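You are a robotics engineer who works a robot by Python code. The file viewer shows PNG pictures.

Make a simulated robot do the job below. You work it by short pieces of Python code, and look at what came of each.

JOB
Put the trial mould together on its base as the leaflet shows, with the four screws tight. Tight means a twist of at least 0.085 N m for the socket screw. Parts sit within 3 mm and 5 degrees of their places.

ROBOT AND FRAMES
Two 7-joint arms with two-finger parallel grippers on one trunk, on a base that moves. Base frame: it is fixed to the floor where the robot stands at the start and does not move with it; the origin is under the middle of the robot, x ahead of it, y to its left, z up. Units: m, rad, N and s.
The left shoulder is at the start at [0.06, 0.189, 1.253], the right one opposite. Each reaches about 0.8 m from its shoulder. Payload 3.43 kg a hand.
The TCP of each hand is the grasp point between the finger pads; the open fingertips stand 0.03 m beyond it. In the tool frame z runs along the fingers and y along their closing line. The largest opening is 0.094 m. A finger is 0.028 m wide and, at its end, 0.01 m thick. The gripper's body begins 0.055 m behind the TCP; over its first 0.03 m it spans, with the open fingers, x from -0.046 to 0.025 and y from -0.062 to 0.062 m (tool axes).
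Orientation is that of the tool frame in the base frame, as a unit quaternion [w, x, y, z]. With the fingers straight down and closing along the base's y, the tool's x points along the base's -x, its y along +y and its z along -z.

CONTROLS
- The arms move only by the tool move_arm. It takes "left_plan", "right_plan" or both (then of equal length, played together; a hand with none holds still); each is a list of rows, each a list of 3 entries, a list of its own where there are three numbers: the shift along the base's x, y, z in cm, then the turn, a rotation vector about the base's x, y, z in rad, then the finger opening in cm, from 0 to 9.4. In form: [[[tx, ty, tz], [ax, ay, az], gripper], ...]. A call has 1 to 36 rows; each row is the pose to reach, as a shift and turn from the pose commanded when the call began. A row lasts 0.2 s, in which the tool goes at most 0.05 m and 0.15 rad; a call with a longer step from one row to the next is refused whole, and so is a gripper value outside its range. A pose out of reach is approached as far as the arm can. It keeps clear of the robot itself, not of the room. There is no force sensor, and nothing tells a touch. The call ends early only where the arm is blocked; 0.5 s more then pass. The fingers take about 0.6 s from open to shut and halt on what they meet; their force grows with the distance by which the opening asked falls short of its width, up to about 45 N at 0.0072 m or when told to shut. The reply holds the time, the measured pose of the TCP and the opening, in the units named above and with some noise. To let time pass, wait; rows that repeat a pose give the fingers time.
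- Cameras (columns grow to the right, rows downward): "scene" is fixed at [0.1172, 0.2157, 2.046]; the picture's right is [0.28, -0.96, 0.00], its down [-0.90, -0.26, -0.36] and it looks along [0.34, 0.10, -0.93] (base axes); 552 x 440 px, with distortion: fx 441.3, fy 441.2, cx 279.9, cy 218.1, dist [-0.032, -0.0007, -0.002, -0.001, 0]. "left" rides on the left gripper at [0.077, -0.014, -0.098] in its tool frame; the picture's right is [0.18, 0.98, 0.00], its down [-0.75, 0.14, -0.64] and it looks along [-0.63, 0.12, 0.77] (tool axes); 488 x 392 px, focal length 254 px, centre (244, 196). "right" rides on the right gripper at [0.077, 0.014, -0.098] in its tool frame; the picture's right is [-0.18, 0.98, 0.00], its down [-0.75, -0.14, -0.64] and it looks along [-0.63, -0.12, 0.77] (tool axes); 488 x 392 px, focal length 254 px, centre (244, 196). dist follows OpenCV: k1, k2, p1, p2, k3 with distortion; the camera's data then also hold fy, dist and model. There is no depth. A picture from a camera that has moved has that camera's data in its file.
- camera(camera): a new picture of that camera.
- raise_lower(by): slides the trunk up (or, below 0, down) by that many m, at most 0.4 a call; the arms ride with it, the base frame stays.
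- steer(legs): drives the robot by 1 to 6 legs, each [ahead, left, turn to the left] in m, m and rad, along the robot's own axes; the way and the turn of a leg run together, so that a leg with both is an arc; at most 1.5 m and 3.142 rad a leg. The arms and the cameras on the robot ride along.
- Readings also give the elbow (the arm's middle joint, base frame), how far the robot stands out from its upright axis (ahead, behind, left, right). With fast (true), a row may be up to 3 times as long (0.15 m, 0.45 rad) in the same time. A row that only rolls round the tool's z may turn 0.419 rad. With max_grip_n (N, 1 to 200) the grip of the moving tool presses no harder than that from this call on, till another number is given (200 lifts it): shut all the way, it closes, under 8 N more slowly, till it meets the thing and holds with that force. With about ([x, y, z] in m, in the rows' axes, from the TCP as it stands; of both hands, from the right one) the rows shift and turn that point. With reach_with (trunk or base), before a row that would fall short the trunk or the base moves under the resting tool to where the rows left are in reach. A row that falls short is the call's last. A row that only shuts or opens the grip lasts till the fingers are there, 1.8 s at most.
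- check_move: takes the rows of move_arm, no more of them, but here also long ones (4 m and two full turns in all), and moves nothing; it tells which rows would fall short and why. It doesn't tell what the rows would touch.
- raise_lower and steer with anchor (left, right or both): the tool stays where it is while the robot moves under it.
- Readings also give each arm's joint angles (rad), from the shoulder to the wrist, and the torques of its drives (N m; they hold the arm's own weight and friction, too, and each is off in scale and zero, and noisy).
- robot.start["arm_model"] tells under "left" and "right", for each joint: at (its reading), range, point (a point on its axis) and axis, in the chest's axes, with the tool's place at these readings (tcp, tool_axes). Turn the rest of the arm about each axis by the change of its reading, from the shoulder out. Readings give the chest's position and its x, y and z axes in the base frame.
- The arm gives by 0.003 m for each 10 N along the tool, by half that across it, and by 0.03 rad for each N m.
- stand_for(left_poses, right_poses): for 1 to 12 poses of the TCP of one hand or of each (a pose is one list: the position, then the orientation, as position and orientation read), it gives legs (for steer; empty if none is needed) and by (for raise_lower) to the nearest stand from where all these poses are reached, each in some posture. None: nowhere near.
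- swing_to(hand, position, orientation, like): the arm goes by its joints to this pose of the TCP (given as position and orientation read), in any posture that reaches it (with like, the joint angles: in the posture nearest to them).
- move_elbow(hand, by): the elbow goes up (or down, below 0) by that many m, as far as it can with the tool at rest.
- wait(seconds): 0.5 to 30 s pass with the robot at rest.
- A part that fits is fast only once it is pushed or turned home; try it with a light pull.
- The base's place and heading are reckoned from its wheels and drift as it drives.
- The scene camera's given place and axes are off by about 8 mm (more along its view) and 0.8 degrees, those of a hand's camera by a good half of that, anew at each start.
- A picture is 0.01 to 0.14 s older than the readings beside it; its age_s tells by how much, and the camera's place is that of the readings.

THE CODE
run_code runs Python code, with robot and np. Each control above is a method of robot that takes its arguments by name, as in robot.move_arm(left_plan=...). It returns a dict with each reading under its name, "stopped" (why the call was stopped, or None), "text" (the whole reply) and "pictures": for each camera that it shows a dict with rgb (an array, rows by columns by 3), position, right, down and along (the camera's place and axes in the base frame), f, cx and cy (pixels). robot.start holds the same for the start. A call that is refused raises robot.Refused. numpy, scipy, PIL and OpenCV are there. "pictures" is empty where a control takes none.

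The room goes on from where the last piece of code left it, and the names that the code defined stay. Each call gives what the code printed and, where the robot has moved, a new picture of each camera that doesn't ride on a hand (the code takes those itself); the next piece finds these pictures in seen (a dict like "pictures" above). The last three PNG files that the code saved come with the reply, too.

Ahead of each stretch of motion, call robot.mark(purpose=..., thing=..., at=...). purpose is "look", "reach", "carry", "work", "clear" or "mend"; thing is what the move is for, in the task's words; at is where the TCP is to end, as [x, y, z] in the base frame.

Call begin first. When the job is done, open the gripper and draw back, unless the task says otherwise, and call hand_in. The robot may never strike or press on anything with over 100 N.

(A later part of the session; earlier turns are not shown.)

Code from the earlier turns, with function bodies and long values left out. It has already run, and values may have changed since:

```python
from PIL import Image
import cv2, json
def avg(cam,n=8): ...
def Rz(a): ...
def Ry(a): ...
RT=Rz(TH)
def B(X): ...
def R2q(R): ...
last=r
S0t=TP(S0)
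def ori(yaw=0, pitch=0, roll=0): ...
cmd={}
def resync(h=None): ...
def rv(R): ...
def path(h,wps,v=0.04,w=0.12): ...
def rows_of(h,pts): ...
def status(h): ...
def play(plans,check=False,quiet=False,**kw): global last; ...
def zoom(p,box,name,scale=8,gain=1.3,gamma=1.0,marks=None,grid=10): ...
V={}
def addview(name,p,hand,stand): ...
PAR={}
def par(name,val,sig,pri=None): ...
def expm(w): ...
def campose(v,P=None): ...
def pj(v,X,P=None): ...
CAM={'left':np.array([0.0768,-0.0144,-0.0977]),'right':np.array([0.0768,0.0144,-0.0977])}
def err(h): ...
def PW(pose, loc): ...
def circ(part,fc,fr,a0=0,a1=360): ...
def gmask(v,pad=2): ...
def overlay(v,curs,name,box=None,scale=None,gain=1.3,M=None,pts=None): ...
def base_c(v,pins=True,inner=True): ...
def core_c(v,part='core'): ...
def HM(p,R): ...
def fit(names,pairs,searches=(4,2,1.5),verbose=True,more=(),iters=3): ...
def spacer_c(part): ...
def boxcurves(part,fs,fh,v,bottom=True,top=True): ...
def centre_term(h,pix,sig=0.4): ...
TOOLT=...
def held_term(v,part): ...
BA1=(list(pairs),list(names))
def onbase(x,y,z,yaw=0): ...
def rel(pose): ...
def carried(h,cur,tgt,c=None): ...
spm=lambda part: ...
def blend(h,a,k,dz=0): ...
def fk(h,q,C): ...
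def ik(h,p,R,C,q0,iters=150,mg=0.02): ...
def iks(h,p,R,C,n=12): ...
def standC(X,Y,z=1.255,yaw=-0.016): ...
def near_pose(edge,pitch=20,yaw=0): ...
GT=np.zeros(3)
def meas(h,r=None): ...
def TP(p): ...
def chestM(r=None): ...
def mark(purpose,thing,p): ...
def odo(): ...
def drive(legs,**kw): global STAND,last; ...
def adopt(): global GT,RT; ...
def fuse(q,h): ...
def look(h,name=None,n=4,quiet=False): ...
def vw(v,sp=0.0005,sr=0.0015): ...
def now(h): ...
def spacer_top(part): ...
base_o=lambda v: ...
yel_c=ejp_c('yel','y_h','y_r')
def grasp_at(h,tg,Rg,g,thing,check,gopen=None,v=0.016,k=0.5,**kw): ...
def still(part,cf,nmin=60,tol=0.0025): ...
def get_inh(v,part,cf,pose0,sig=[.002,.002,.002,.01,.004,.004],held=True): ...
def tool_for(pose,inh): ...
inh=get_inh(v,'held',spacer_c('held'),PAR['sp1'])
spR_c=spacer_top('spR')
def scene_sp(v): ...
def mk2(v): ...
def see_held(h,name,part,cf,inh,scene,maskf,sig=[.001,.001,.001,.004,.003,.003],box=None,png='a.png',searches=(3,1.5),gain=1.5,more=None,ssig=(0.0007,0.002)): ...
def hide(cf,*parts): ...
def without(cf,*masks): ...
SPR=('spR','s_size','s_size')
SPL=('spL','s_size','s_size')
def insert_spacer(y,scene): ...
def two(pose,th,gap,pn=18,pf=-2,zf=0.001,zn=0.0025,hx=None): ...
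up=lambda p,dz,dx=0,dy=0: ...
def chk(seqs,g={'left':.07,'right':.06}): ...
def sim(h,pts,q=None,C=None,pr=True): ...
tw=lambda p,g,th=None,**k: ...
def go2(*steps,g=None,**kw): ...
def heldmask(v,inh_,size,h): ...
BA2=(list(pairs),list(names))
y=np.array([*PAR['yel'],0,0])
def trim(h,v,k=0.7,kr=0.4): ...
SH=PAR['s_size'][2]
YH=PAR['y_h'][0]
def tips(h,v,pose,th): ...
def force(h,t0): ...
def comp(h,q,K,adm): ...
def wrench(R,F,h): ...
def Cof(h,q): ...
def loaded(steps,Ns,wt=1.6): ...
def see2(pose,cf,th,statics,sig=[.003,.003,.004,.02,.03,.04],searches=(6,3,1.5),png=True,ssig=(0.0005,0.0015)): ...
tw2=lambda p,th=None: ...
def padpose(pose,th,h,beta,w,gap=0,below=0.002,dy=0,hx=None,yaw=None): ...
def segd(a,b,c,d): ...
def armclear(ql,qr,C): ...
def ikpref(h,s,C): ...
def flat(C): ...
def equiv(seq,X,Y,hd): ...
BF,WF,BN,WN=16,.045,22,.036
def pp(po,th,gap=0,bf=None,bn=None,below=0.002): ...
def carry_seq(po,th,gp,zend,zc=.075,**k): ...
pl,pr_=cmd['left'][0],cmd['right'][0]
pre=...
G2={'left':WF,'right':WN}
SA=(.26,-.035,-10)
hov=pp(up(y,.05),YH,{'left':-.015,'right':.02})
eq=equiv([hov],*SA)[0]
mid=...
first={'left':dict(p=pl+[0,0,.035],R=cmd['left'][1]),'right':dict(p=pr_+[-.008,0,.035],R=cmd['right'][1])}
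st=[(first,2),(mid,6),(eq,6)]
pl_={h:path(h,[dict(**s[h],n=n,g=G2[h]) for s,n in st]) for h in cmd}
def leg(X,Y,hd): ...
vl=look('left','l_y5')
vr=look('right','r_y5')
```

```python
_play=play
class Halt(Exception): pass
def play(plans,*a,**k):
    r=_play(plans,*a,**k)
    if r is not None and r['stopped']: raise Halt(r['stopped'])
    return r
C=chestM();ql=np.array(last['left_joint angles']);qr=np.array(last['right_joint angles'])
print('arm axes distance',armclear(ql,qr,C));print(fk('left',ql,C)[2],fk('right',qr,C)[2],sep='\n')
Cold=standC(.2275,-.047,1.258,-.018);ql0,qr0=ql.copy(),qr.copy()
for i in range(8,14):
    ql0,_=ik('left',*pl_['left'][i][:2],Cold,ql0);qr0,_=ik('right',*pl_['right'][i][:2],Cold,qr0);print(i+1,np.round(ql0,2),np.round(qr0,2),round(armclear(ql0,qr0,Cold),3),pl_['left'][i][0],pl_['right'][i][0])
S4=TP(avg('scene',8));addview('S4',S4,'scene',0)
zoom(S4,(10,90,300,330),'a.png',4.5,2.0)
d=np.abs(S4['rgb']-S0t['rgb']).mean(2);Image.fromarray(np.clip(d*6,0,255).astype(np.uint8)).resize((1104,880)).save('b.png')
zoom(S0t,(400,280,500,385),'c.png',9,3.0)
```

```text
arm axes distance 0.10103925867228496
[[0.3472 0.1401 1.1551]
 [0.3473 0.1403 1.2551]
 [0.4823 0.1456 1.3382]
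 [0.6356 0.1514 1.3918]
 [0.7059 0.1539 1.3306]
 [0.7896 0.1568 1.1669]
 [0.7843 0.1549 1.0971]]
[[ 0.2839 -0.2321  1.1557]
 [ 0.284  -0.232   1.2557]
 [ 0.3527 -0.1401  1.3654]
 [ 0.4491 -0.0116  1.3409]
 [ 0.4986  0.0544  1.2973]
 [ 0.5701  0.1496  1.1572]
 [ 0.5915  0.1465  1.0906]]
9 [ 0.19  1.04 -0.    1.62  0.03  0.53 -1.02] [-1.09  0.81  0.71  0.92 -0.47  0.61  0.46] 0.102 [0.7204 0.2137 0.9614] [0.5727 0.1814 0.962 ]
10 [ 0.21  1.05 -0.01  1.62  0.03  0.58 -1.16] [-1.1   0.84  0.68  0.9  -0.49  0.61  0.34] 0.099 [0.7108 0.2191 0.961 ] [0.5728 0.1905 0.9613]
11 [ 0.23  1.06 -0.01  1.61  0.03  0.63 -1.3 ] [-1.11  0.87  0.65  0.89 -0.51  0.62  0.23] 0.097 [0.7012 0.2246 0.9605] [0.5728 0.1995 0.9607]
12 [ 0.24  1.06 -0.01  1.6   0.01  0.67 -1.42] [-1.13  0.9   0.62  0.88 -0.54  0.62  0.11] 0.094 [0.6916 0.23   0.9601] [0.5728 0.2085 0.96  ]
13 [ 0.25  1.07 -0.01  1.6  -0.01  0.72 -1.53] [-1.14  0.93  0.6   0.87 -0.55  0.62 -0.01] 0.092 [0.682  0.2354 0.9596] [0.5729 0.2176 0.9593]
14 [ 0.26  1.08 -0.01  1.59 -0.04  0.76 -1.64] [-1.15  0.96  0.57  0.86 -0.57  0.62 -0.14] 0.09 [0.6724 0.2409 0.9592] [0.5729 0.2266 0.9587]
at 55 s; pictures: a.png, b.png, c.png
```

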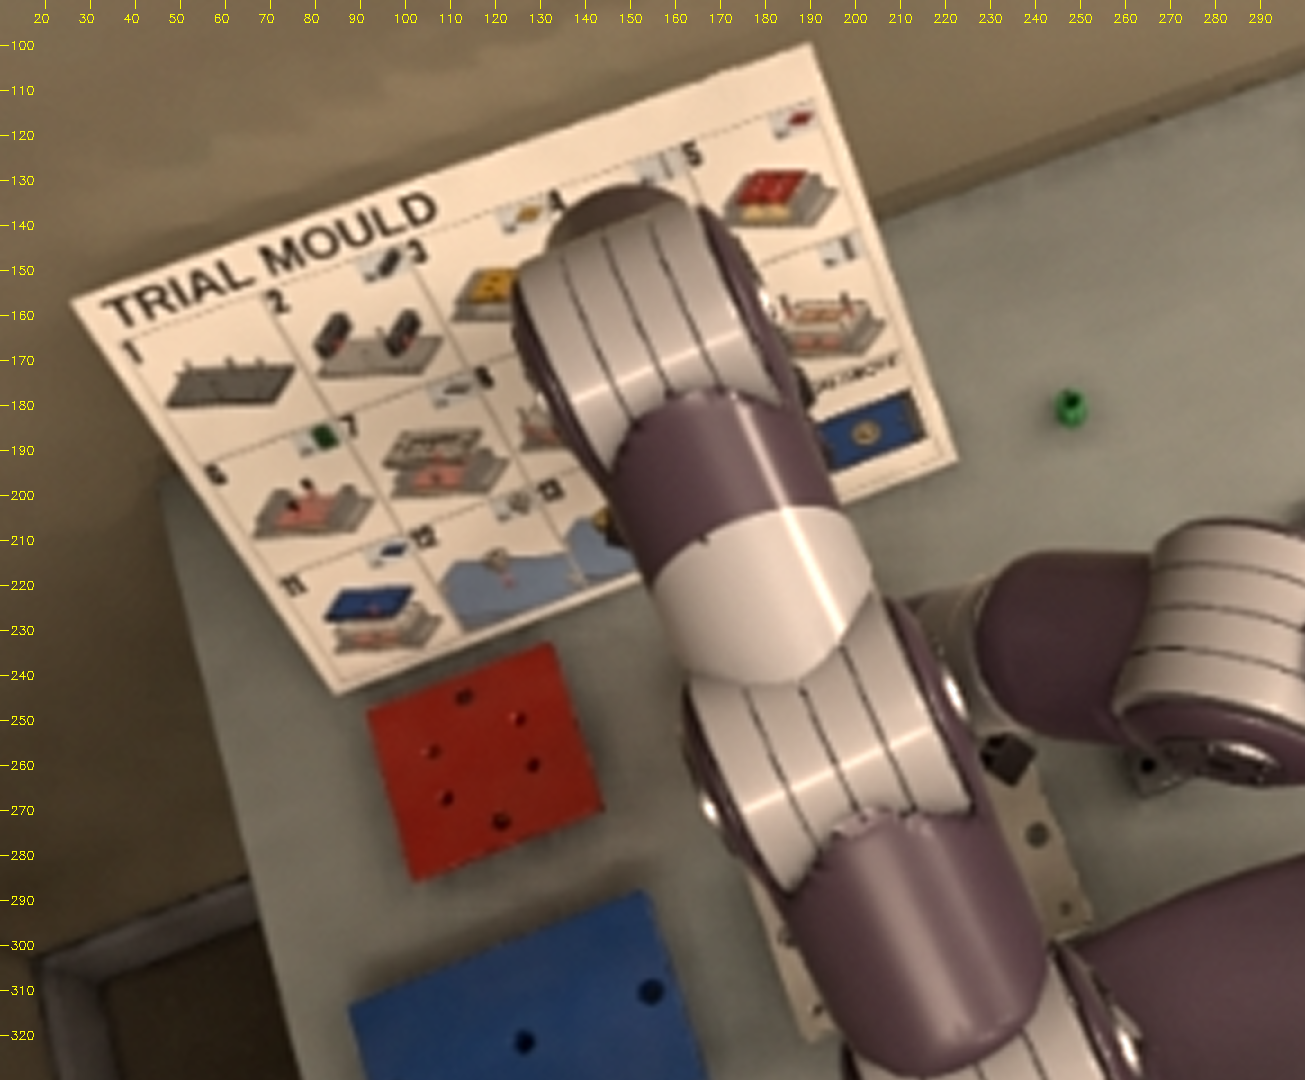

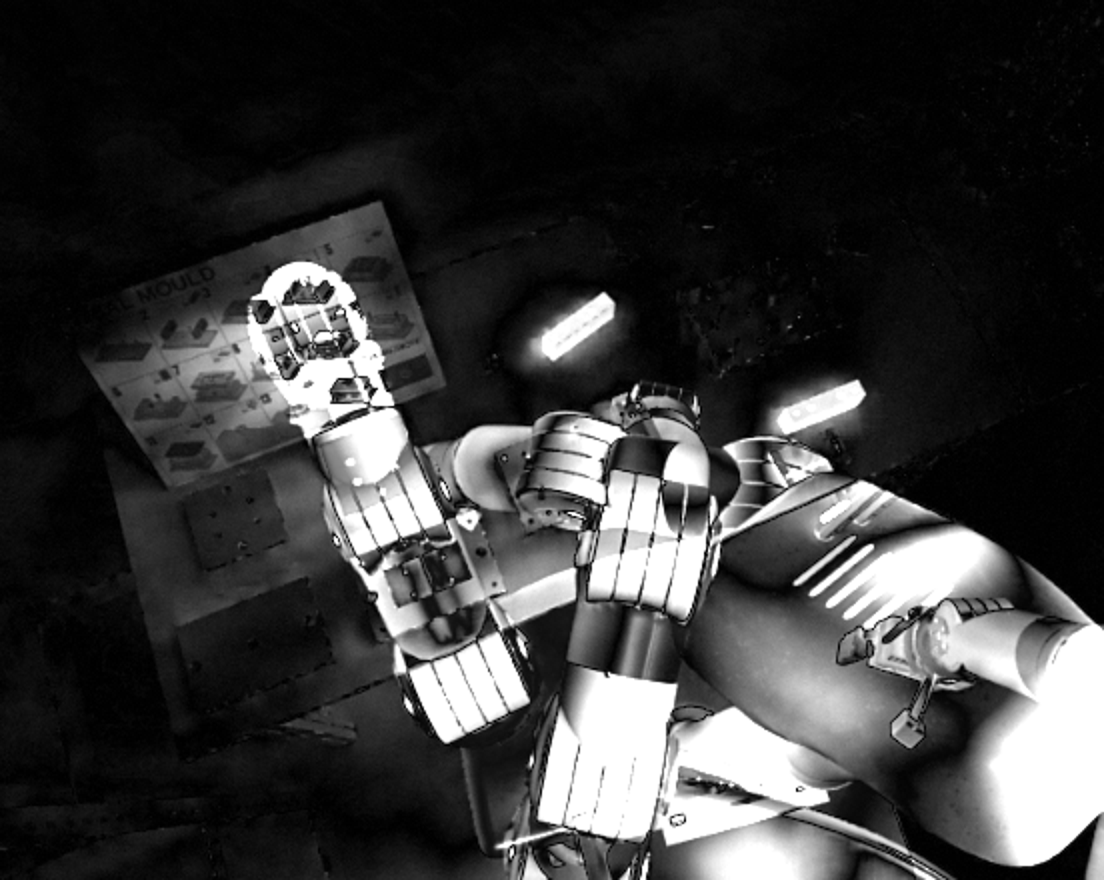

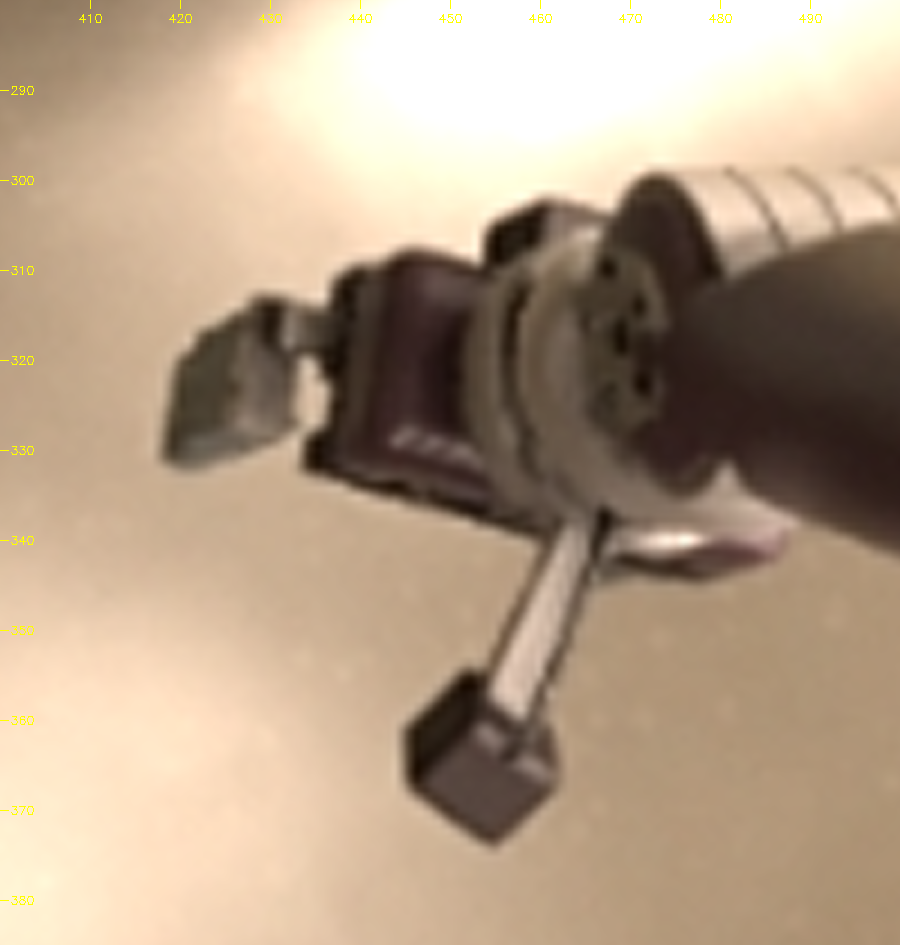

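```python
M=fit(['st3',vw('l_y5'),vw('r_y5')],[('l_y5',yel_c),('r_y5',yel_c),('r_y5',core_c),('l_y5',hide(base_o,SPL))],(8,5,3,1.5));adopt()
def setj3(h,q,p,R,C,j3):
    q=np.array(q,float)
    for i in range(60):
        q[2]+=np.clip(j3-q[2],-.03,.03);qn,e=ik(h,p,R,C,q,30)
        if e>1e-4: break
        q=qn
    return ik(h,p,R,C,q)[0]
def sim2(seq,ql,qr,C,pr=True,start=None):
    cur={h:(cmd[h] if start is None else (start[h]['p'],start[h]['R'])) for h in cmd};q={'left':ql,'right':qr};mn=9
    for s in seq:
        n=max(max(1,int(max(np.linalg.norm(s[h]['p']-cur[h][0])/.015,np.linalg.norm(rv(s[h]['R']@cur[h][1].T))/.08))) for h in s);m=9;em=0
        for i in range(1,n+1):
            for h in s:
                p0,R0=cur[h];q[h],e=ik(h,p0+(s[h]['p']-p0)*i/n,expm(rv(s[h]['R']@R0.T)*i/n)@R0,C,q[h]);em=max(em,e)
            m=min(m,armclear(q['left'],q['right'],C))
        for h in s: cur[h]=(s[h]['p'],s[h]['R'])
        mn=min(mn,m)
        if pr: print(np.round(q['left'],2),np.round(q['right'],2),round(m,3),round(em,4))
    return mn
C=chestM();seq=[pp(up(y,.03),YH,{'left':.003,'right':.01})]+carry_seq(y,YH,-.004,YH+.004)
for dz in (0,.05,-.05):
  Cz=C.copy();Cz[2,3]+=dz
  for jl,jr in [(0,.7),(.5,.7),(.5,1.0),(.7,1.0)]:
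    a=setj3('left',ql,*cmd['left'],Cz,jl);b=setj3('right',qr,*cmd['right'],Cz,jr)
    print(dz,np.round(a,2),np.round(b,2),'elbows',np.round([fk('left',a,Cz)[2][3][2]-dz,fk('right',b,Cz)[2][3][2]-dz],3),round(armclear(a,b,Cz),3),round(sim2(seq[:6],a,b,Cz,False),3))
a=setj3('left',ql,*cmd['left'],C,.5);b=setj3('right',qr,*cmd['right'],C,1.0);sim2(seq,a,b,C)
```

```text
st3 [-0.36 -1.    0.09  0.19 -0.24 -4.93] +- [0.51 0.41 0.24 0.61 0.64 1.21]
vw_l_y5 [ 0.23  0.39 -0.33  1.9  -0.1  -0.85] +- [0.38 0.39 0.29 0.97 1.27 1.18]
vw_r_y5 [-0.23 -0.4   0.59 -1.01 -1.67  0.4 ] +- [0.38 0.39 0.31 1.22 0.95 1.12]
n 425 median|r| px 0.184
0 [ 0.2   1.03  0.    1.63  0.04  0.57 -1.14] [-1.09  0.81  0.7   0.91 -0.48  0.62  0.36] elbows [1.39  1.339] 0.102 0.093
0 [ 0.2   0.79  0.5   1.3   0.04  0.64 -1.13] [-1.09  0.81  0.7   0.91 -0.48  0.62  0.36] elbows [1.378 1.339] 0.118 0.113
0 [ 0.2   0.79  0.5   1.3   0.04  0.64 -1.13] [-1.09  0.73  1.    0.58 -0.42  0.72  0.28] elbows [1.378 1.315] 0.136 0.129
0 [ 0.2   0.7   0.7   1.14  0.03  0.68 -1.13] [-1.09  0.73  1.    0.58 -0.42  0.72  0.28] elbows [1.37  1.315] 0.139 0.133
0.05 [ 0.21  1.16  0.    1.56  0.05  0.5  -1.14] [-1.09  0.96  0.7   0.81 -0.52  0.57  0.4 ] elbows [1.35  1.298] 0.11 0.107
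0.05 [ 0.21  0.93  0.5   1.23  0.04  0.57 -1.14] [-1.09  0.96  0.7   0.81 -0.52  0.57  0.4 ] elbows [1.339 1.298] 0.13 0.128
0.05 [ 0.21  0.93  0.5   1.23  0.04  0.57 -1.14] [-1.09  0.89  1.    0.46 -0.44  0.68  0.31] elbows [1.339 1.273] 0.15 0.147
0.05 [ 0.21  0.84  0.7   1.06  0.04  0.62 -1.13] [-1.09  0.89  1.    0.46 -0.44  0.68  0.31] elbows [1.331 1.273] 0.154 0.151
-0.05 [ 0.2   0.9   0.    1.66  0.04  0.65 -1.13] [-1.09  0.69  0.7   0.96 -0.44  0.68  0.31] elbows [1.425 1.373] 0.097 0.085
-0.05 [ 0.2   0.66  0.5   1.34  0.03  0.72 -1.13] [-1.09  0.69  0.7   0.96 -0.44  0.68  0.31] elbows [1.412 1.373] 0.112 0.102
-0.05 [ 0.2   0.66  0.5   1.34  0.03  0.72 -1.13] [-1.09  0.59  1.    0.65 -0.39  0.78  0.24] elbows [1.412 1.349] 0.126 0.116
-0.05 [ 0.2   0.57  0.7   1.18  0.03  0.77 -1.13] [-1.09  0.59  1.    0.65 -0.39  0.78  0.24] elbows [1.403 1.349] 0.129 0.117
[ 0.25  0.95  0.43  1.17 -0.03  0.86 -1.64] [-1.13  0.95  0.82  0.52 -0.51  0.69 -0.23] 0.129 0.0
[ 0.25  1.01  0.45  1.15 -0.04  0.81 -1.63] [-1.1   1.1   0.74  0.44 -0.5   0.68 -0.26] 0.137 0.0
[ 0.25  0.93  0.45  1.2  -0.04  0.84 -1.64] [-1.1   1.    0.78  0.49 -0.49  0.7  -0.28] 0.135 0.0
[ 0.17  0.85  0.48  1.28 -0.01  0.81 -1.58] [-1.08  0.77  0.98  0.62 -0.55  0.61 -0.22] 0.133 0.0
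[ 0.09  0.78  0.51  1.35  0.02  0.78 -1.53] [-1.06  0.56  1.14  0.74 -0.6   0.54 -0.17] 0.135 0.0
[ 0.01  0.72  0.52  1.41  0.06  0.77 -1.47] [-1.03  0.36  1.27  0.86 -0.66  0.49 -0.13] 0.141 0.0
[-0.08  0.7   0.54  1.43  0.09  0.75 -1.41] [-1.    0.2   1.4   0.95 -0.74  0.43 -0.07] 0.15 0.0
[-0.17  0.69  0.54  1.45  0.13  0.73 -1.35] [-0.96  0.04  1.53  1.03 -0.82  0.38 -0.02] 0.161 0.0
[-0.26  0.69  0.54  1.45  0.17  0.73 -1.29] [-0.92 -0.12  1.64  1.14 -0.92  0.33  0.04] 0.173 0.0
[-0.35  0.7   0.54  1.44  0.2   0.73 -1.23] [-0.86 -0.22  1.64  1.32 -1.18  0.26  0.26] 0.175 0.0
[-0.44  0.71  0.52  1.41  0.23  0.74 -1.17] [-0.78 -0.29  1.63  1.5  -1.59  0.22  0.6 ] 0.175 0.0
[-0.44  0.75  0.53  1.39  0.24  0.72 -1.17] [-0.78 -0.22  1.64  1.45 -1.78  0.22  0.8 ] 0.175 0.0
[-0.44  0.8   0.54  1.36  0.24  0.69 -1.18] [-0.78 -0.14  1.64  1.42 -1.96  0.24  0.99] 0.172 0.0
[-0.44  0.84  0.54  1.33  0.25  0.67 -1.19] [-0.78 -0.06  1.64  1.38 -2.11  0.26  1.14] 0.166 0.0
[-0.44  0.88  0.55  1.31  0.25  0.66 -1.2 ] [-0.78  0.03  1.64  1.33 -2.22  0.28  1.26] 0.162 0.0
at 55 s; pictures: none, as the robot has not moved
```

```python
trim('left','l_y5',.8);trim('right','r_y5',.8)
mark('mend','yellow plate',pp(y,YH)['left']['p'])
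last=robot.move_elbow(hand='left',by=-0.015);print(last['stopped'],last['left_joint angles'],status('left'))
last=robot.move_elbow(hand='right',by=-0.02);print(last['stopped'],last['right_joint angles'],status('right'))
def jq(h): return np.array(last[h+'_joint angles'])
def hull_pts(w):
    b=max(.05,w/2+.015)
    boxes=[((-.025,.025),(-b,b),(-.12,-.055)),((-.046,0),(-.02,.02),(-.1,-.055)),((-.0138,.0138),(w/2,w/2+.018),(-.055,.012)),((-.0138,.0138),(-w/2-.018,-w/2),(-.055,.012)),((-.0138,.0138),(w/2,w/2+.0105),(.012,.03)),((-.0138,.0138),(-w/2-.0105,-w/2),(.012,.03)),((-.04,.04),(-.04,.04),(-.2,-.12))]
    return boxes
def hand_cloud(h,w):
    out=[]
    for bx in hull_pts(w)+[((.065,.108),(CAM[h][1]-.02,CAM[h][1]+.02),(-.13,-.088))]:
        g=[np.linspace(a,b,max(2,int((b-a)/.008)+1)) for a,b in bx];out.append(np.stack(np.meshgrid(*g),-1).reshape(-1,3))
    return np.vstack(out)
from scipy.spatial import cKDTree
def handclear(pl):
    m=[]
    for (p1,R1,w1),(p2,R2,w2) in zip(pl['left'],pl['right']):
        m.append(cKDTree(hand_cloud('left',max(w1,.02))@R1.T+p1).query(hand_cloud('right',max(w2,.02))@R2.T+p2)[0].min())
    return np.round(np.array(m)*1000)
def leafclear(h,pts):
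    return np.round([1000*np.min((.7985+(X[:,2]-.861)*.53-X[:,0])[(X[:,1]>.03)&(X[:,1]<.46)],initial=1)*.88 for p,R,w in pts for X in [hand_cloud(h,w)@R.T+p]])
st=[(pp(up(y,.035),YH,{'left':.002,'right':.012}),5),(pp(up(y,.016),YH,{'left':.003,'right':.005}),2)]
pl_={h:path(h,[dict(**s[h],n=n,g=G2[h]) for s,n in st]) for h in cmd}
print(handclear(pl_),leafclear('left',pl_['left']));mn=sim2([s for s,n in st]+carry_seq(y,YH,-.004,YH+.004),jq('left'),jq('right'),chestM(),False);print(mn)
s=pp(y,YH,.003);print(handclear({h:[(s[h]['p'],s[h]['R'],G2[h])] for h in s}),leafclear('left',[(s['left']['p'],s['left']['R'],WF)]))
if mn>.115 and handclear(pl_).min()>15:
    play(pl_);vl=look('left','l_y6');vr=look('right','r_y6');print(jq('left'),jq('right'))
    overlay(vl,yel_c(vl)+base_o(vl),'a.png',box=(0,0,488,280));overlay(vr,yel_c(vr)+core_c(vr),'b.png',box=(0,0,488,280))
```

```text
None [0.204, 1.019, 0.0, 1.649, 0.042, 0.552, -1.134] left p=[0.7758 0.1486 0.9623] err_mm=[-0.  -0.6 -0.4] rot_mrad=[1. 1. 3.] w=0.045
None [-1.096, 0.733, 0.923, 0.7, -0.447, 0.677, 0.321] right p=[0.6346 0.1401 0.963 ] err_mm=[-0.1  0.5  0.8] rot_mrad=[0. 3. 1.] w=0.036
[53. 45. 39. 34. 30. 27. 24.] [25. 26. 27. 29. 31. 26. 22.]
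0.09945689533643616
[22.] [14.]
at 56 s; pictures: scene
```

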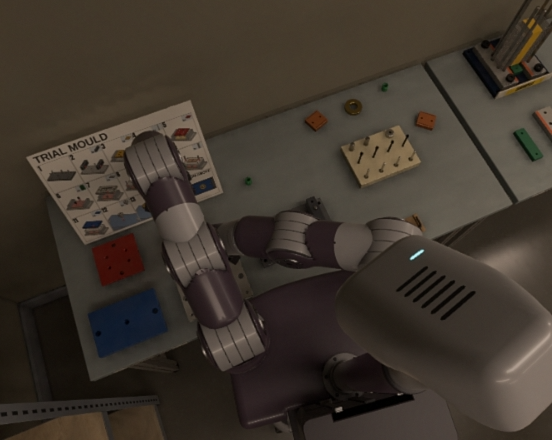

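```python
C=chestM();hl=pp(up(y,.04),YH,{'left':0.0,'right':.012})['left']
ql_t=setj3('left',ik('left',hl['p'],hl['R'],C,jq('left'))[0],hl['p'],hl['R'],C,.5);print(ql_t)
pts=[]
for s in np.linspace(0,1,8):
    q=jq('left')*(1-s)+ql_t*s;p,R,_,_=fk('left',q,C);pts.append((p,R,WF));print(p,round(armclear(q,jq('right'),C),3))
print(leafclear('left',pts),handclear({'left':pts,'right':[(*cmd['right'],WN)]*8}))
def swing(h,s,like=None):
    global last
    kw={} if like is None else dict(like=[float(x) for x in like])
    last=robot.swing_to(hand=h,position=[float(x) for x in B(s['p']-GT)],orientation=R2q(RT@s['R']),**kw);cmd[h]=(np.array(s['p']),s['R'])
    print('t',last['time_s'],status(h),last[h+'_joint angles'])
    if last['stopped']: print(last['text']);resync(h);raise Halt(last['stopped'])
```

```text
[ 0.2491  0.8873  0.5     1.1543 -0.0345  0.878  -1.6371]
[0.7745 0.1489 0.9626] 0.109
[0.7738 0.1525 0.9604] 0.111
[0.7726 0.1562 0.9583] 0.114
[0.7707 0.16   0.9562] 0.116
[0.7683 0.1639 0.9542] 0.119
[0.7652 0.1679 0.9523] 0.121
[0.7614 0.172  0.9507] 0.123
[0.7571 0.1762 0.9491] 0.125
[24. 24. 24. 25. 26. 29. 32. 35.] [56. 59. 60. 60. 57. 54. 52. 51.]
at 56 s; pictures: none, as the robot has not moved
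```

```python
mark('mend','yellow plate',pp(y,YH)['left']['p'])
swing('left',hl,ql_t)
st=[(pp(up(y,.035),YH,{'left':.002,'right':.012}),5),(pp(up(y,.016),YH,{'left':.003,'right':.005}),2)]
pl_={h:path(h,[dict(**s[h],n=n,g=G2[h]) for s,n in st]) for h in cmd}
print(handclear(pl_),leafclear('left',pl_['left']));mn=sim2([s for s,n in st]+carry_seq(y,YH,-.004,YH+.004),jq('left'),jq('right'),chestM(),False);print(mn)
if mn>.115 and handclear(pl_).min()>15:
    play(pl_);vl=look('left','l_y6');vr=look('right','r_y6');print(jq('left'),jq('right'),armclear(jq('left'),jq('right'),chestM()))
    overlay(vl,yel_c(vl)+base_o(vl),'a.png',box=(0,0,488,280));overlay(vr,yel_c(vr)+core_c(vr),'b.png',box=(0,0,488,280))
```

```text
t 57.6 left p=[0.7575 0.1778 0.9494] err_mm=[0.3 1.7 0.2] rot_mrad=[-2.  1.  0.] w=0.045 [0.25, 1.143, -0.059, 1.538, -0.037, 0.796, -1.634]
[43. 37. 33. 31. 30. 27. 24.] [35. 34. 33. 32. 31. 26. 22.]
0.10004034866205648
at 58 s; pictures: scene
```

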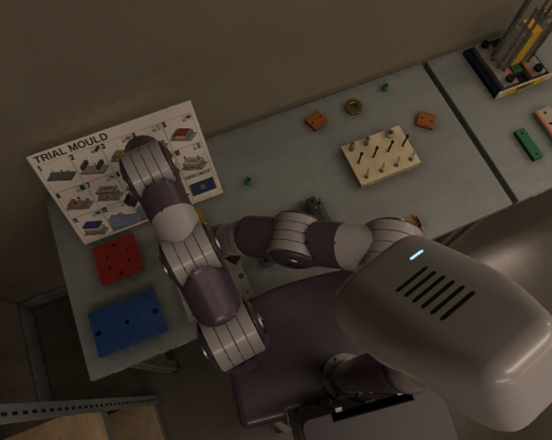

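```python
C=chestM();seq=[s for s,n in st]+carry_seq(y,YH,-.004,YH+.004)
def rise(q,h,dz):
    for s in np.linspace(0,1,6)[1:]:
        Cz=C.copy();Cz[2,3]+=dz*s;q,e=ik(h,*cmd[h],Cz,q)
    return q,Cz
for dz in (.04,.07,.10):
    a,Cz=rise(jq('left'),'left',dz);b,_=rise(jq('right'),'right',dz);print(dz,np.round(a,2),np.round(b,2),sim2(seq,a,b,Cz,False))
    if dz==.07: sim2(seq,a,b,Cz)
    eqs=[{h:dict(p=s[h]['p']-[0,0,dz],R=s[h]['R']) for h in s} for s in seq];chk(eqs,G2)
```

```text
0.04 [ 0.25  1.25 -0.05  1.46 -0.04  0.76 -1.63] [-1.09  0.86  0.9   0.63 -0.47  0.64  0.35] 0.11017043973868638
every row is in reach
0.07 [ 0.25  1.33 -0.04  1.4  -0.04  0.73 -1.63] [-1.09  0.97  0.88  0.58 -0.49  0.62  0.37] 0.11830090796051679
[ 0.25  1.35 -0.05  1.38 -0.04  0.74 -1.63] [-1.13  1.2   0.66  0.51 -0.56  0.62 -0.16] 0.118 0.0
[ 0.25  1.41 -0.05  1.32 -0.04  0.74 -1.63] [-1.12  1.3   0.6   0.46 -0.55  0.63 -0.18] 0.131 0.0
[ 0.25  1.44 -0.04  1.31 -0.04  0.7  -1.63] [-1.1   1.41  0.51  0.41 -0.53  0.64 -0.22] 0.144 0.0
[ 0.25  1.35 -0.03  1.39 -0.04  0.71 -1.63] [-1.1   1.27  0.59  0.47 -0.53  0.64 -0.22] 0.13 0.0
[ 0.17  1.27 -0.01  1.49 -0.01  0.66 -1.58] [-1.08  1.03  0.83  0.6  -0.63  0.53 -0.12] 0.124 0.0
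[ 0.09  1.21  0.01  1.57  0.03  0.63 -1.53] [-1.06  0.82  1.03  0.7  -0.73  0.46 -0.02] 0.124 0.0
[ 0.01  1.16  0.02  1.64  0.07  0.6  -1.49] [-1.04  0.62  1.21  0.79 -0.83  0.4   0.06] 0.127 0.0
[-0.08  1.14  0.03  1.67  0.12  0.58 -1.44] [-1.    0.47  1.38  0.82 -0.95  0.35  0.16] 0.135 0.0
[-0.17  1.14  0.04  1.68  0.16  0.56 -1.4 ] [-0.96  0.31  1.57  0.84 -1.06  0.31  0.24] 0.147 0.0
[-0.26  1.14  0.04  1.68  0.21  0.55 -1.35] [-0.92  0.19  1.64  0.97 -1.35  0.27  0.49] 0.159 0.0
[-0.35  1.14  0.03  1.67  0.25  0.56 -1.3 ] [-0.86  0.12  1.64  1.15 -1.82  0.25  0.93] 0.158 0.0
[-0.44  1.16  0.02  1.64  0.29  0.57 -1.24] [-0.78  0.07  1.64  1.31 -2.26  0.29  1.3 ] 0.157 0.0
[-0.44  1.2   0.03  1.61  0.29  0.56 -1.25] [-0.78  0.15  1.64  1.25 -2.34  0.31  1.38] 0.154 0.0
[-0.44  1.24  0.03  1.58  0.3   0.55 -1.25] [-0.78  0.23  1.64  1.2  -2.39  0.32  1.44] 0.152 0.0
[-0.44  1.29  0.03  1.54  0.3   0.54 -1.26] [-0.78  0.31  1.64  1.14 -2.43  0.34  1.48] 0.151 0.0
[-0.44  1.33  0.03  1.5   0.31  0.53 -1.26] [-0.78  0.39  1.64  1.08 -2.46  0.35  1.51] 0.15 0.0
right hand would fall short: row 3 (row 3: the arm would meet the robot's body; short by 0.008 m and 0.0 rad; another posture of the arm reaches the last pose; with reach_with the robot looks for a place from which the rows are in reach)
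0.1 [ 0.25  1.42 -0.04  1.32 -0.04  0.72 -1.63] [-1.09  1.08  0.84  0.52 -0.5   0.6   0.38] 0.12677206298735966
right hand would fall short: row 2, 3 (row 2: the arm would meet the robot's body; short by 0.016 m and 0.0 rad; another posture of the arm reaches the last pose; with reach_with the robot looks for a place from which the rows are in reach)
at 58 s; pictures: scene
```

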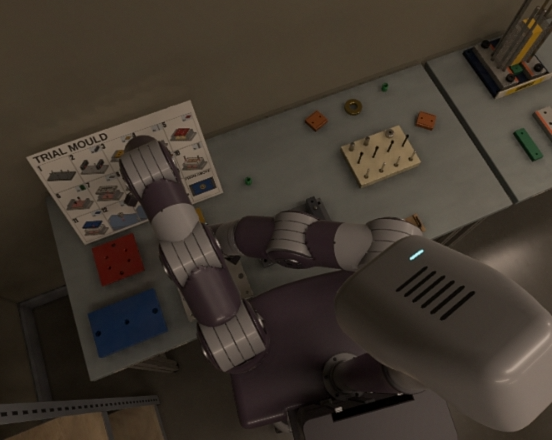

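```python
def carry_poses(po,zend,zc=.072,lift=.012):
    a=up(po,lift);b=onbase(0,0,zc);out=[a]
    for s in np.linspace(1/14,1,14):
        q=a*(1-s)+b*s;k=np.clip((.165-q[1])/(.165-.065),0,1);k=k*k*(3-2*k)*.5+k*.5;q[2]=a[2]+(b[2]-a[2])*k;out.append(q)
    return out,[onbase(0,0,z) for z in np.linspace(zc,zend,5)[1:]]
c1,c2=carry_poses(y,YH+.004)
seq=[pp(up(y,.025),YH,{'left':.002,'right':.02}),pp(up(y,.012),YH,{'left':.003,'right':.005}),pp(y,YH,.003),pp(y,YH,-.005)]+[pp(q,YH,-.005) for q in c1+c2]
for dz in (.03,.04,.05,.06):
    a,Cz=rise(jq('left'),'left',dz);b,_=rise(jq('right'),'right',dz);print(dz,sim2(seq,a,b,Cz,dz==.04))
    eqs=[{h:dict(p=s[h]['p']-[0,0,dz],R=s[h]['R']) for h in s} for s in seq];chk(eqs,G2)
```

```text
0.03 0.1083808808073772
every row is in reach
[ 0.25  1.29 -0.05  1.42 -0.04  0.75 -1.63] [-1.14  1.09  0.72  0.56 -0.57  0.62 -0.14] 0.111 0.0
[ 0.25  1.33 -0.05  1.39 -0.04  0.75 -1.63] [-1.12  1.19  0.65  0.51 -0.55  0.63 -0.19] 0.12 0.0
[ 0.25  1.37 -0.05  1.36 -0.04  0.74 -1.63] [-1.12  1.25  0.62  0.48 -0.55  0.63 -0.19] 0.126 0.0
[ 0.25  1.35 -0.03  1.4  -0.04  0.71 -1.63] [-1.1   1.28  0.59  0.47 -0.53  0.64 -0.22] 0.131 0.0
[ 0.25  1.31 -0.03  1.43 -0.04  0.72 -1.63] [-1.1   1.23  0.61  0.49 -0.53  0.64 -0.22] 0.126 0.0
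[ 0.21  1.28 -0.02  1.47 -0.02  0.68 -1.6 ] [-1.09  1.1   0.75  0.56 -0.58  0.58 -0.17] 0.124 0.0
[ 0.16  1.23 -0.01  1.53 -0.01  0.66 -1.57] [-1.08  0.96  0.87  0.63 -0.64  0.53 -0.12] 0.122 0.0
[ 0.12  1.18  0.    1.59  0.02  0.65 -1.55] [-1.07  0.82  0.98  0.71 -0.69  0.48 -0.07] 0.121 0.0
[ 0.07  1.14  0.01  1.64  0.04  0.64 -1.52] [-1.05  0.69  1.08  0.78 -0.73  0.45 -0.03] 0.122 0.0
[ 0.02  1.1   0.01  1.68  0.06  0.63 -1.49] [-1.04  0.57  1.17  0.84 -0.78  0.42  0.01] 0.126 0.0
[-0.03  1.08  0.02  1.71  0.09  0.62 -1.46] [-1.02  0.47  1.26  0.88 -0.84  0.39  0.05] 0.132 0.0
[-0.08  1.07  0.02  1.72  0.11  0.6  -1.44] [-1.    0.38  1.35  0.91 -0.9   0.36  0.1 ] 0.139 0.0
[-0.13  1.06  0.03  1.73  0.14  0.59 -1.41] [-0.98  0.29  1.45  0.94 -0.96  0.34  0.15] 0.146 0.0
[-0.18  1.06  0.03  1.74  0.16  0.59 -1.38] [-0.96  0.19  1.54  0.96 -1.02  0.32  0.19] 0.154 0.0
[-0.23  1.06  0.03  1.74  0.19  0.58 -1.35] [-0.93  0.09  1.64  0.98 -1.08  0.3   0.23] 0.162 0.0
[-0.29  1.06  0.03  1.73  0.21  0.58 -1.32] [-0.9   0.04  1.64  1.1  -1.29  0.27  0.41] 0.163 0.0
[-0.34  1.07  0.02  1.73  0.24  0.59 -1.29] [-0.86 -0.    1.64  1.2  -1.54  0.25  0.63] 0.164 0.0
[-0.39  1.07  0.02  1.71  0.26  0.59 -1.26] [-0.82 -0.04  1.64  1.29 -1.81  0.24  0.87] 0.164 0.0
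[-0.44  1.08  0.01  1.7   0.27  0.6  -1.22] [-0.78 -0.08  1.64  1.38 -2.07  0.25  1.1 ] 0.164 0.0
[-0.44  1.12  0.02  1.67  0.28  0.58 -1.23] [-0.78  0.    1.64  1.34 -2.19  0.27  1.22] 0.16 0.0
[-0.44  1.16  0.02  1.64  0.29  0.57 -1.24] [-0.78  0.08  1.64  1.29 -2.27  0.29  1.31] 0.156 0.0
[-0.44  1.2   0.03  1.61  0.3   0.55 -1.25] [-0.78  0.16  1.64  1.24 -2.34  0.31  1.38] 0.154 0.0
[-0.44  1.24  0.03  1.58  0.3   0.54 -1.25] [-0.78  0.24  1.64  1.19 -2.39  0.32  1.43] 0.152 0.0
0.04 0.11090031089718567
every row is in reach
0.05 0.11349841197352614
every row is in reach
0.06 0.11608878533396115
every row is in reach
at 58 s; pictures: scene
```

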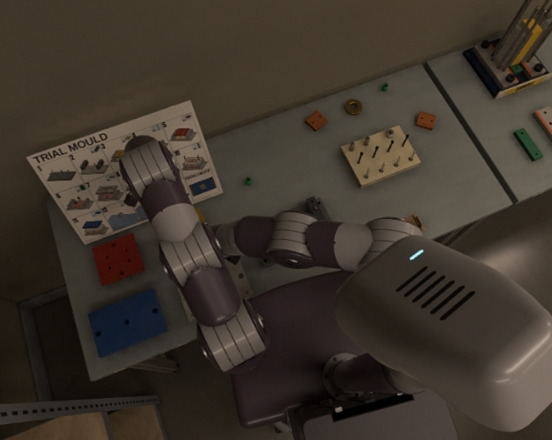

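```python
mark('mend','yellow plate',pp(y,YH)['left']['p'])
last=robot.raise_lower(by=0.03,anchor='both');print(last['stopped'],status('left'),status('right'),jq('left'),jq('right'),chestM()[:3,3])
s1=pp(up(y,.02),YH,{'left':.002,'right':.02});s1['right']['p']=s1['right']['p']+[0,-.01,0]
st=[(s1,5),(pp(up(y,.012),YH,{'left':.003,'right':.005}),2)]
pl_={h:path(h,[dict(**s[h],n=n,g=G2[h]) for s,n in st]) for h in cmd}
print(handclear(pl_),leafclear('left',pl_['left']));mn=sim2([s for s,n in st],jq('left'),jq('right'),chestM(),False);print(mn)
if mn>.11 and handclear(pl_).min()>15 and not last['stopped']:
    play(pl_);vl=look('left','l_y6');vr=look('right','r_y6');print(jq('left'),jq('right'),armclear(jq('left'),jq('right'),chestM()))
    overlay(vl,yel_c(vl)+base_o(vl),'a.png',box=(0,0,488,280));overlay(vr,yel_c(vr)+core_c(vr),'b.png',box=(0,0,488,280))
```

```text
None left p=[0.7573 0.1776 0.9491] err_mm=[ 0.2  1.4 -0.1] rot_mrad=[-2.  1.  0.] w=0.045 right p=[0.635  0.139  0.9625] err_mm=[ 0.3 -0.6  0.3] rot_mrad=[-2.  1.  1.] w=0.036 [ 0.25   1.225 -0.07   1.499 -0.037  0.763 -1.634] [-1.096  0.824  0.918  0.649 -0.464  0.649  0.344] [ 0.2577 -0.0345  1.2858]
[45. 41. 38. 37. 37. 31. 24.] [33. 31. 29. 27. 24. 22. 20.]
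0.1102434651172596
t 60.9 left p=[0.7602 0.1748 0.921 ] err_mm=[ 0.1 -1.3 -0.2] rot_mrad=[-2.  1.  0.] w=0.045
t 60.9 right p=[0.6576 0.1773 0.9213] err_mm=[ 1.1 -0.5  0.6] rot_mrad=[-0.  4.  3.] w=0.036
l_y6 tool [0.7603 0.1748 0.9217] err_mm [ 0.18 -1.28  0.51] rot_mrad [-2.   0.8  0.6]
r_y6 tool [0.6569 0.1776 0.9213] err_mm [ 0.36 -0.28  0.62] rot_mrad [0.4 4.2 2.9]
[ 0.248  1.306 -0.063  1.426 -0.037  0.75  -1.63 ] [-1.119  1.14   0.672  0.545 -0.543  0.628 -0.192] 0.11484453773082505
at 61 s; pictures: scene, a.png, b.png
```

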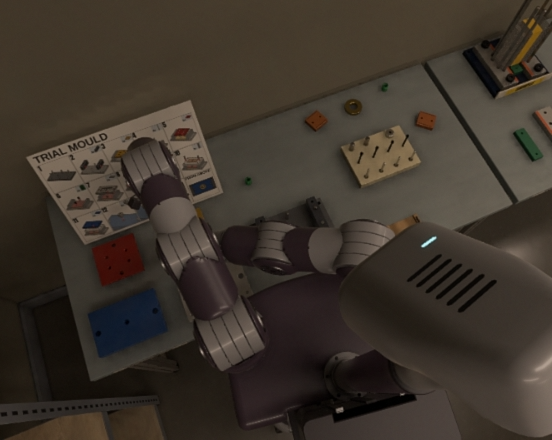

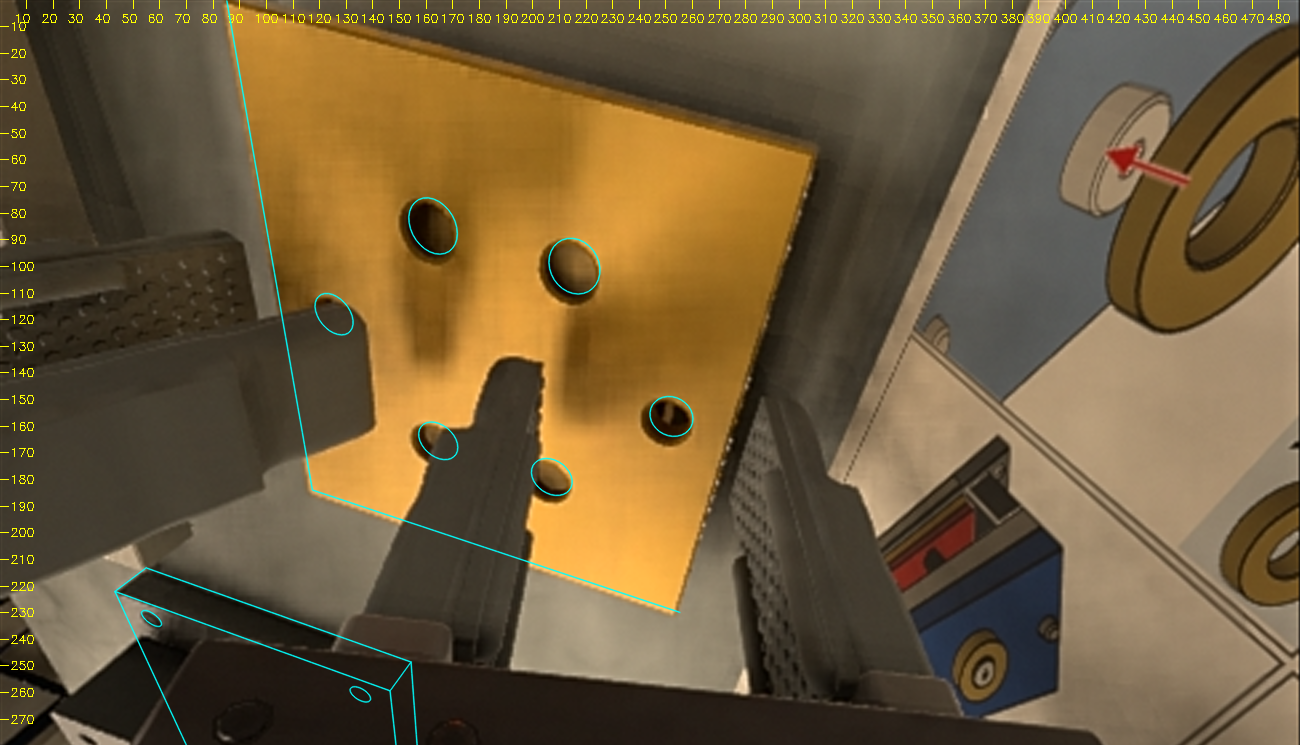

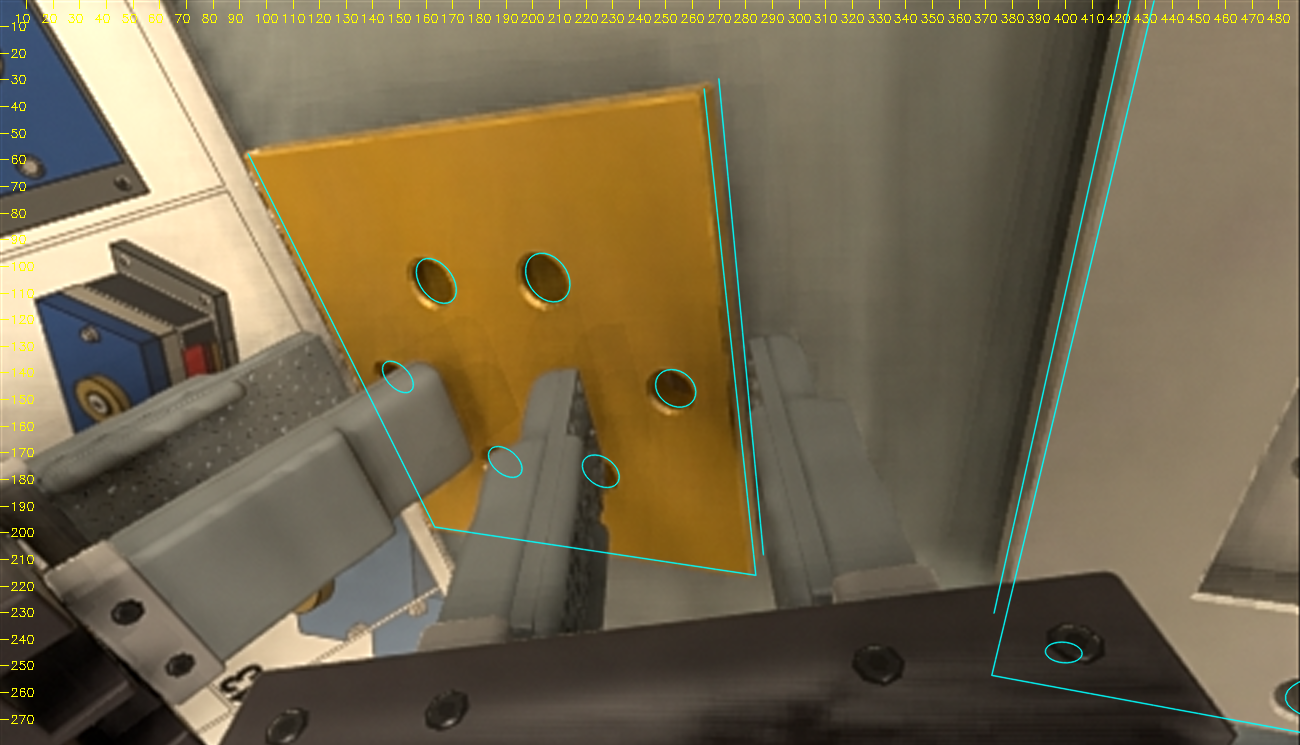

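```python
def othermask(v,oM,w):
    q=V[v];m=np.zeros(q['rgb'].shape[:2],np.uint8);o,R=campose(v)
    for bx in hull_pts(max(w,.004))[:6]:
        g=[np.linspace(a-.001,b+.001,4) for a,b in bx];X=np.stack(np.meshgrid(*g),-1).reshape(-1,3)@oM[:3,:3].T+oM[:3,3];X=X[((X-o)@R)[:,2]>.02]
        if len(X)>3: cv2.fillConvexPoly(m,cv2.convexHull(np.round(np.clip(pj(v,X),-3000,3000)).astype(np.int32)),1)
    return cv2.dilate(m,np.ones((5,5),np.uint8))
_look=look
def look(h,name=None,**k):
    v=_look(h,name,**k);o='left' if h=='right' else 'right';V[v]['other']=HM(*meas(o));V[v]['mask']=gmask(v)|othermask(v,V[v]['other'],last[o+'_gripper_width']);return v
for v,o in(('l_y6','right'),('r_y6','left')): V[v]['mask']=gmask(v)|othermask(v,HM(*meas(o)),last[o+'_gripper_width'])
par('p_ch',[.001],.0004)
def hole(part,fxy,fr,v,fz=lambda P:0):
    """inner rim of a chamfered hole, the arc that the camera can see"""
    fc=lambda P:np.array([*fxy(P),fz(P)-P['p_ch'][0]]);o,_=campose(v);d=o-PW(PAR[part],fc(PAR))[0];el=np.degrees(np.arctan2(d[2],np.hypot(*d[:2])));a=np.degrees(np.arctan2(d[1],d[0])-PAR[part][3])
    return circ(part,fc,fr) if el>50 else circ(part,fc,fr,a+50+(50-el),a+310-(50-el))
def ejp_c(part,hk,rk):
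    def cf(v):
        C=boxcurves(part,lambda P:P['y_size'],lambda P:P[hk][0],v)
        for sx in(-1,1):
            C.append(hole(part,lambda P,sx=sx:(sx*P['gui'][0],0),lambda P:P[rk][0],v))
            for sy in(-1,1): C.append(hole(part,lambda P,sx=sx,sy=sy:(sx*P['ej'][0],sy*P['ej'][1]),lambda P:P[rk][1],v))
        return C
    return cf
def core_c(v,part='core'):
    C=boxcurves(part,lambda P:P['c_size'],lambda P:P['c_h'][0],v)
    for sy in(-1,1):
        C.append(hole(part,lambda P,sy=sy:(0,sy*P['pil'][0]),lambda P:P['c_r'][1],v))
        for sx in(-1,1): C.append(hole(part,lambda P,sx=sx,sy=sy:(sx*P['scr'][0],sy*P['scr'][1]),lambda P:P['c_r'][0],v))
    return C
yel_c=ejp_c('yel','y_h','y_r');red_c=ejp_c('red','r_h','r_r');heldY=ejp_c('held','y_h','y_r')
par('yel2',PAR['yel'],1);yel2_c=ejp_c('yel2','y_h','y_r')
pairs=[('L0',base_c),('L1',base_c),('R1',base_c),BA1[0][3],('r_sp2f',spacer_c('sp2f'))]+[(v,yel_c) for v in('L1','Lc','R1','l_st2','l_y1','r_y1','l_y2','r_y2')]+[(v,red_c) for v in('L1','Lc','l_st2','l_y1','r_y1')]+[(v,core_c) for v in('L0','L1','Lc','R1','r_y1','r_y2','r_y5','r_y6','l_y6')]
pairs+=BA1[0][14:]+[('r_c1',hide(base_c,SPR)),('r_c1',spR_c),('r_sp1a',hide(base_o,SPR)),('r_sp1a',spR_c),('l_y5',hide(base_o,SPL))]+[(v,yel2_c) for v in('l_y5','r_y5','l_y6','r_y6')]
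for v in ['r_sp1f','r24','r25']:
    m=heldmask(v,inh,PAR['s_size'],SH);pairs+=[(v,without(hide(base_c,SPR),m)),(v,without(spR_c,m)),(v,without(core_c,m)),(v,without(yel_c,m))]
names=[n for n in BA2[1] if not n.startswith('vw_')]+['st3','yel2','p_ch']+[vw(v,.0006,.002) for v in dict(pairs)]
def show_par(ks): 
    for k in ks: print(k,np.round(PAR[k]*1000,2))
M=fit(names,pairs,(3,1.5,1.2),more=TOOLT+[held_term('r_sp2f','sp2f')],verbose=False);BA3=(list(pairs),list(names))
show_par([n for n in names if not n.startswith('vw_')]+['vw_l_y5','vw_r_y5','vw_l_y6','vw_r_y6'])
overlay('l_y6',yel2_c('l_y6'),'a.png',M=M);overlay('r_y6',yel2_c('r_y6'),'b.png',M=M)
```

```text
he_left [ 1.05 -1.91 -2.12  4.45 -0.39 10.78]
he_right [-5.12  4.   -5.99  1.64  1.35 -7.7 ]
st0 [ -0.48  -8.72   0.15  -0.19  -0.4  -21.18]
fin [13.45 47.76 29.7 ]
rail [ 24.08  21.58  39.23 -64.2 ]
base [ 598.6  -100.85  875.89  -16.86]
yel [713.06 176.98 884.82 -17.17]
red [716.46 377.05 882.67 -15.92]
core [532.83 159.99 897.27 -17.61]
sp2a [ 536.58 -447.43  902.86 1549.29]
sp2 [ 595.84 -404.82  902.56 1630.91]
sp2f [ 596.81 -177.41  983.74  -16.64   -3.99   -4.59]
b_size [ 64.43 114.39]
b_h [16.12]
b_bolt [ 49.97 103.97]
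b_r [4.7  3.04]
scr [46.97 76.88]
dow [23.98 76.9  53.14]
gui [42.97 42.73]
pin_r [3.9  4.77]
y_size [57.92 59.85]
y_h [8.56]
r_h [6.6]
y_r [5.23 5.74]
r_r [5.3  3.12]
ej [16.02 27.46]
c_size [59.74 89.71]
c_h [20.88]
c_r [3.48 7.29]
pil [76.87]
s_size [59.61 12.61 43.64]
s_r [4.24 3.6 ]
s_ch [0.4]
st2 [ 0.19  0.02 -0.04  0.53 -0.29  0.65]
spR [ 597.06 -178.04  919.66  -17.7 ]
st3 [-0.19  0.68 -0.26 -0.15  0.18  0.99]
yel2 [712.6  177.37 884.86 -16.73]
p_ch [0.54]
vw_l_y5 [0.19 0.18 0.08 1.06 0.19 0.37]
vw_r_y5 [-0.09 -0.38  0.39 -0.1  -1.59 -0.64]
vw_l_y6 [ 0.51  0.59 -0.34 -0.49  1.6  -1.4 ]
vw_r_y6 [-0.67 -0.32 -0.99  1.1  -0.56  1.19]
at 61 s; pictures: a.png, b.png
```

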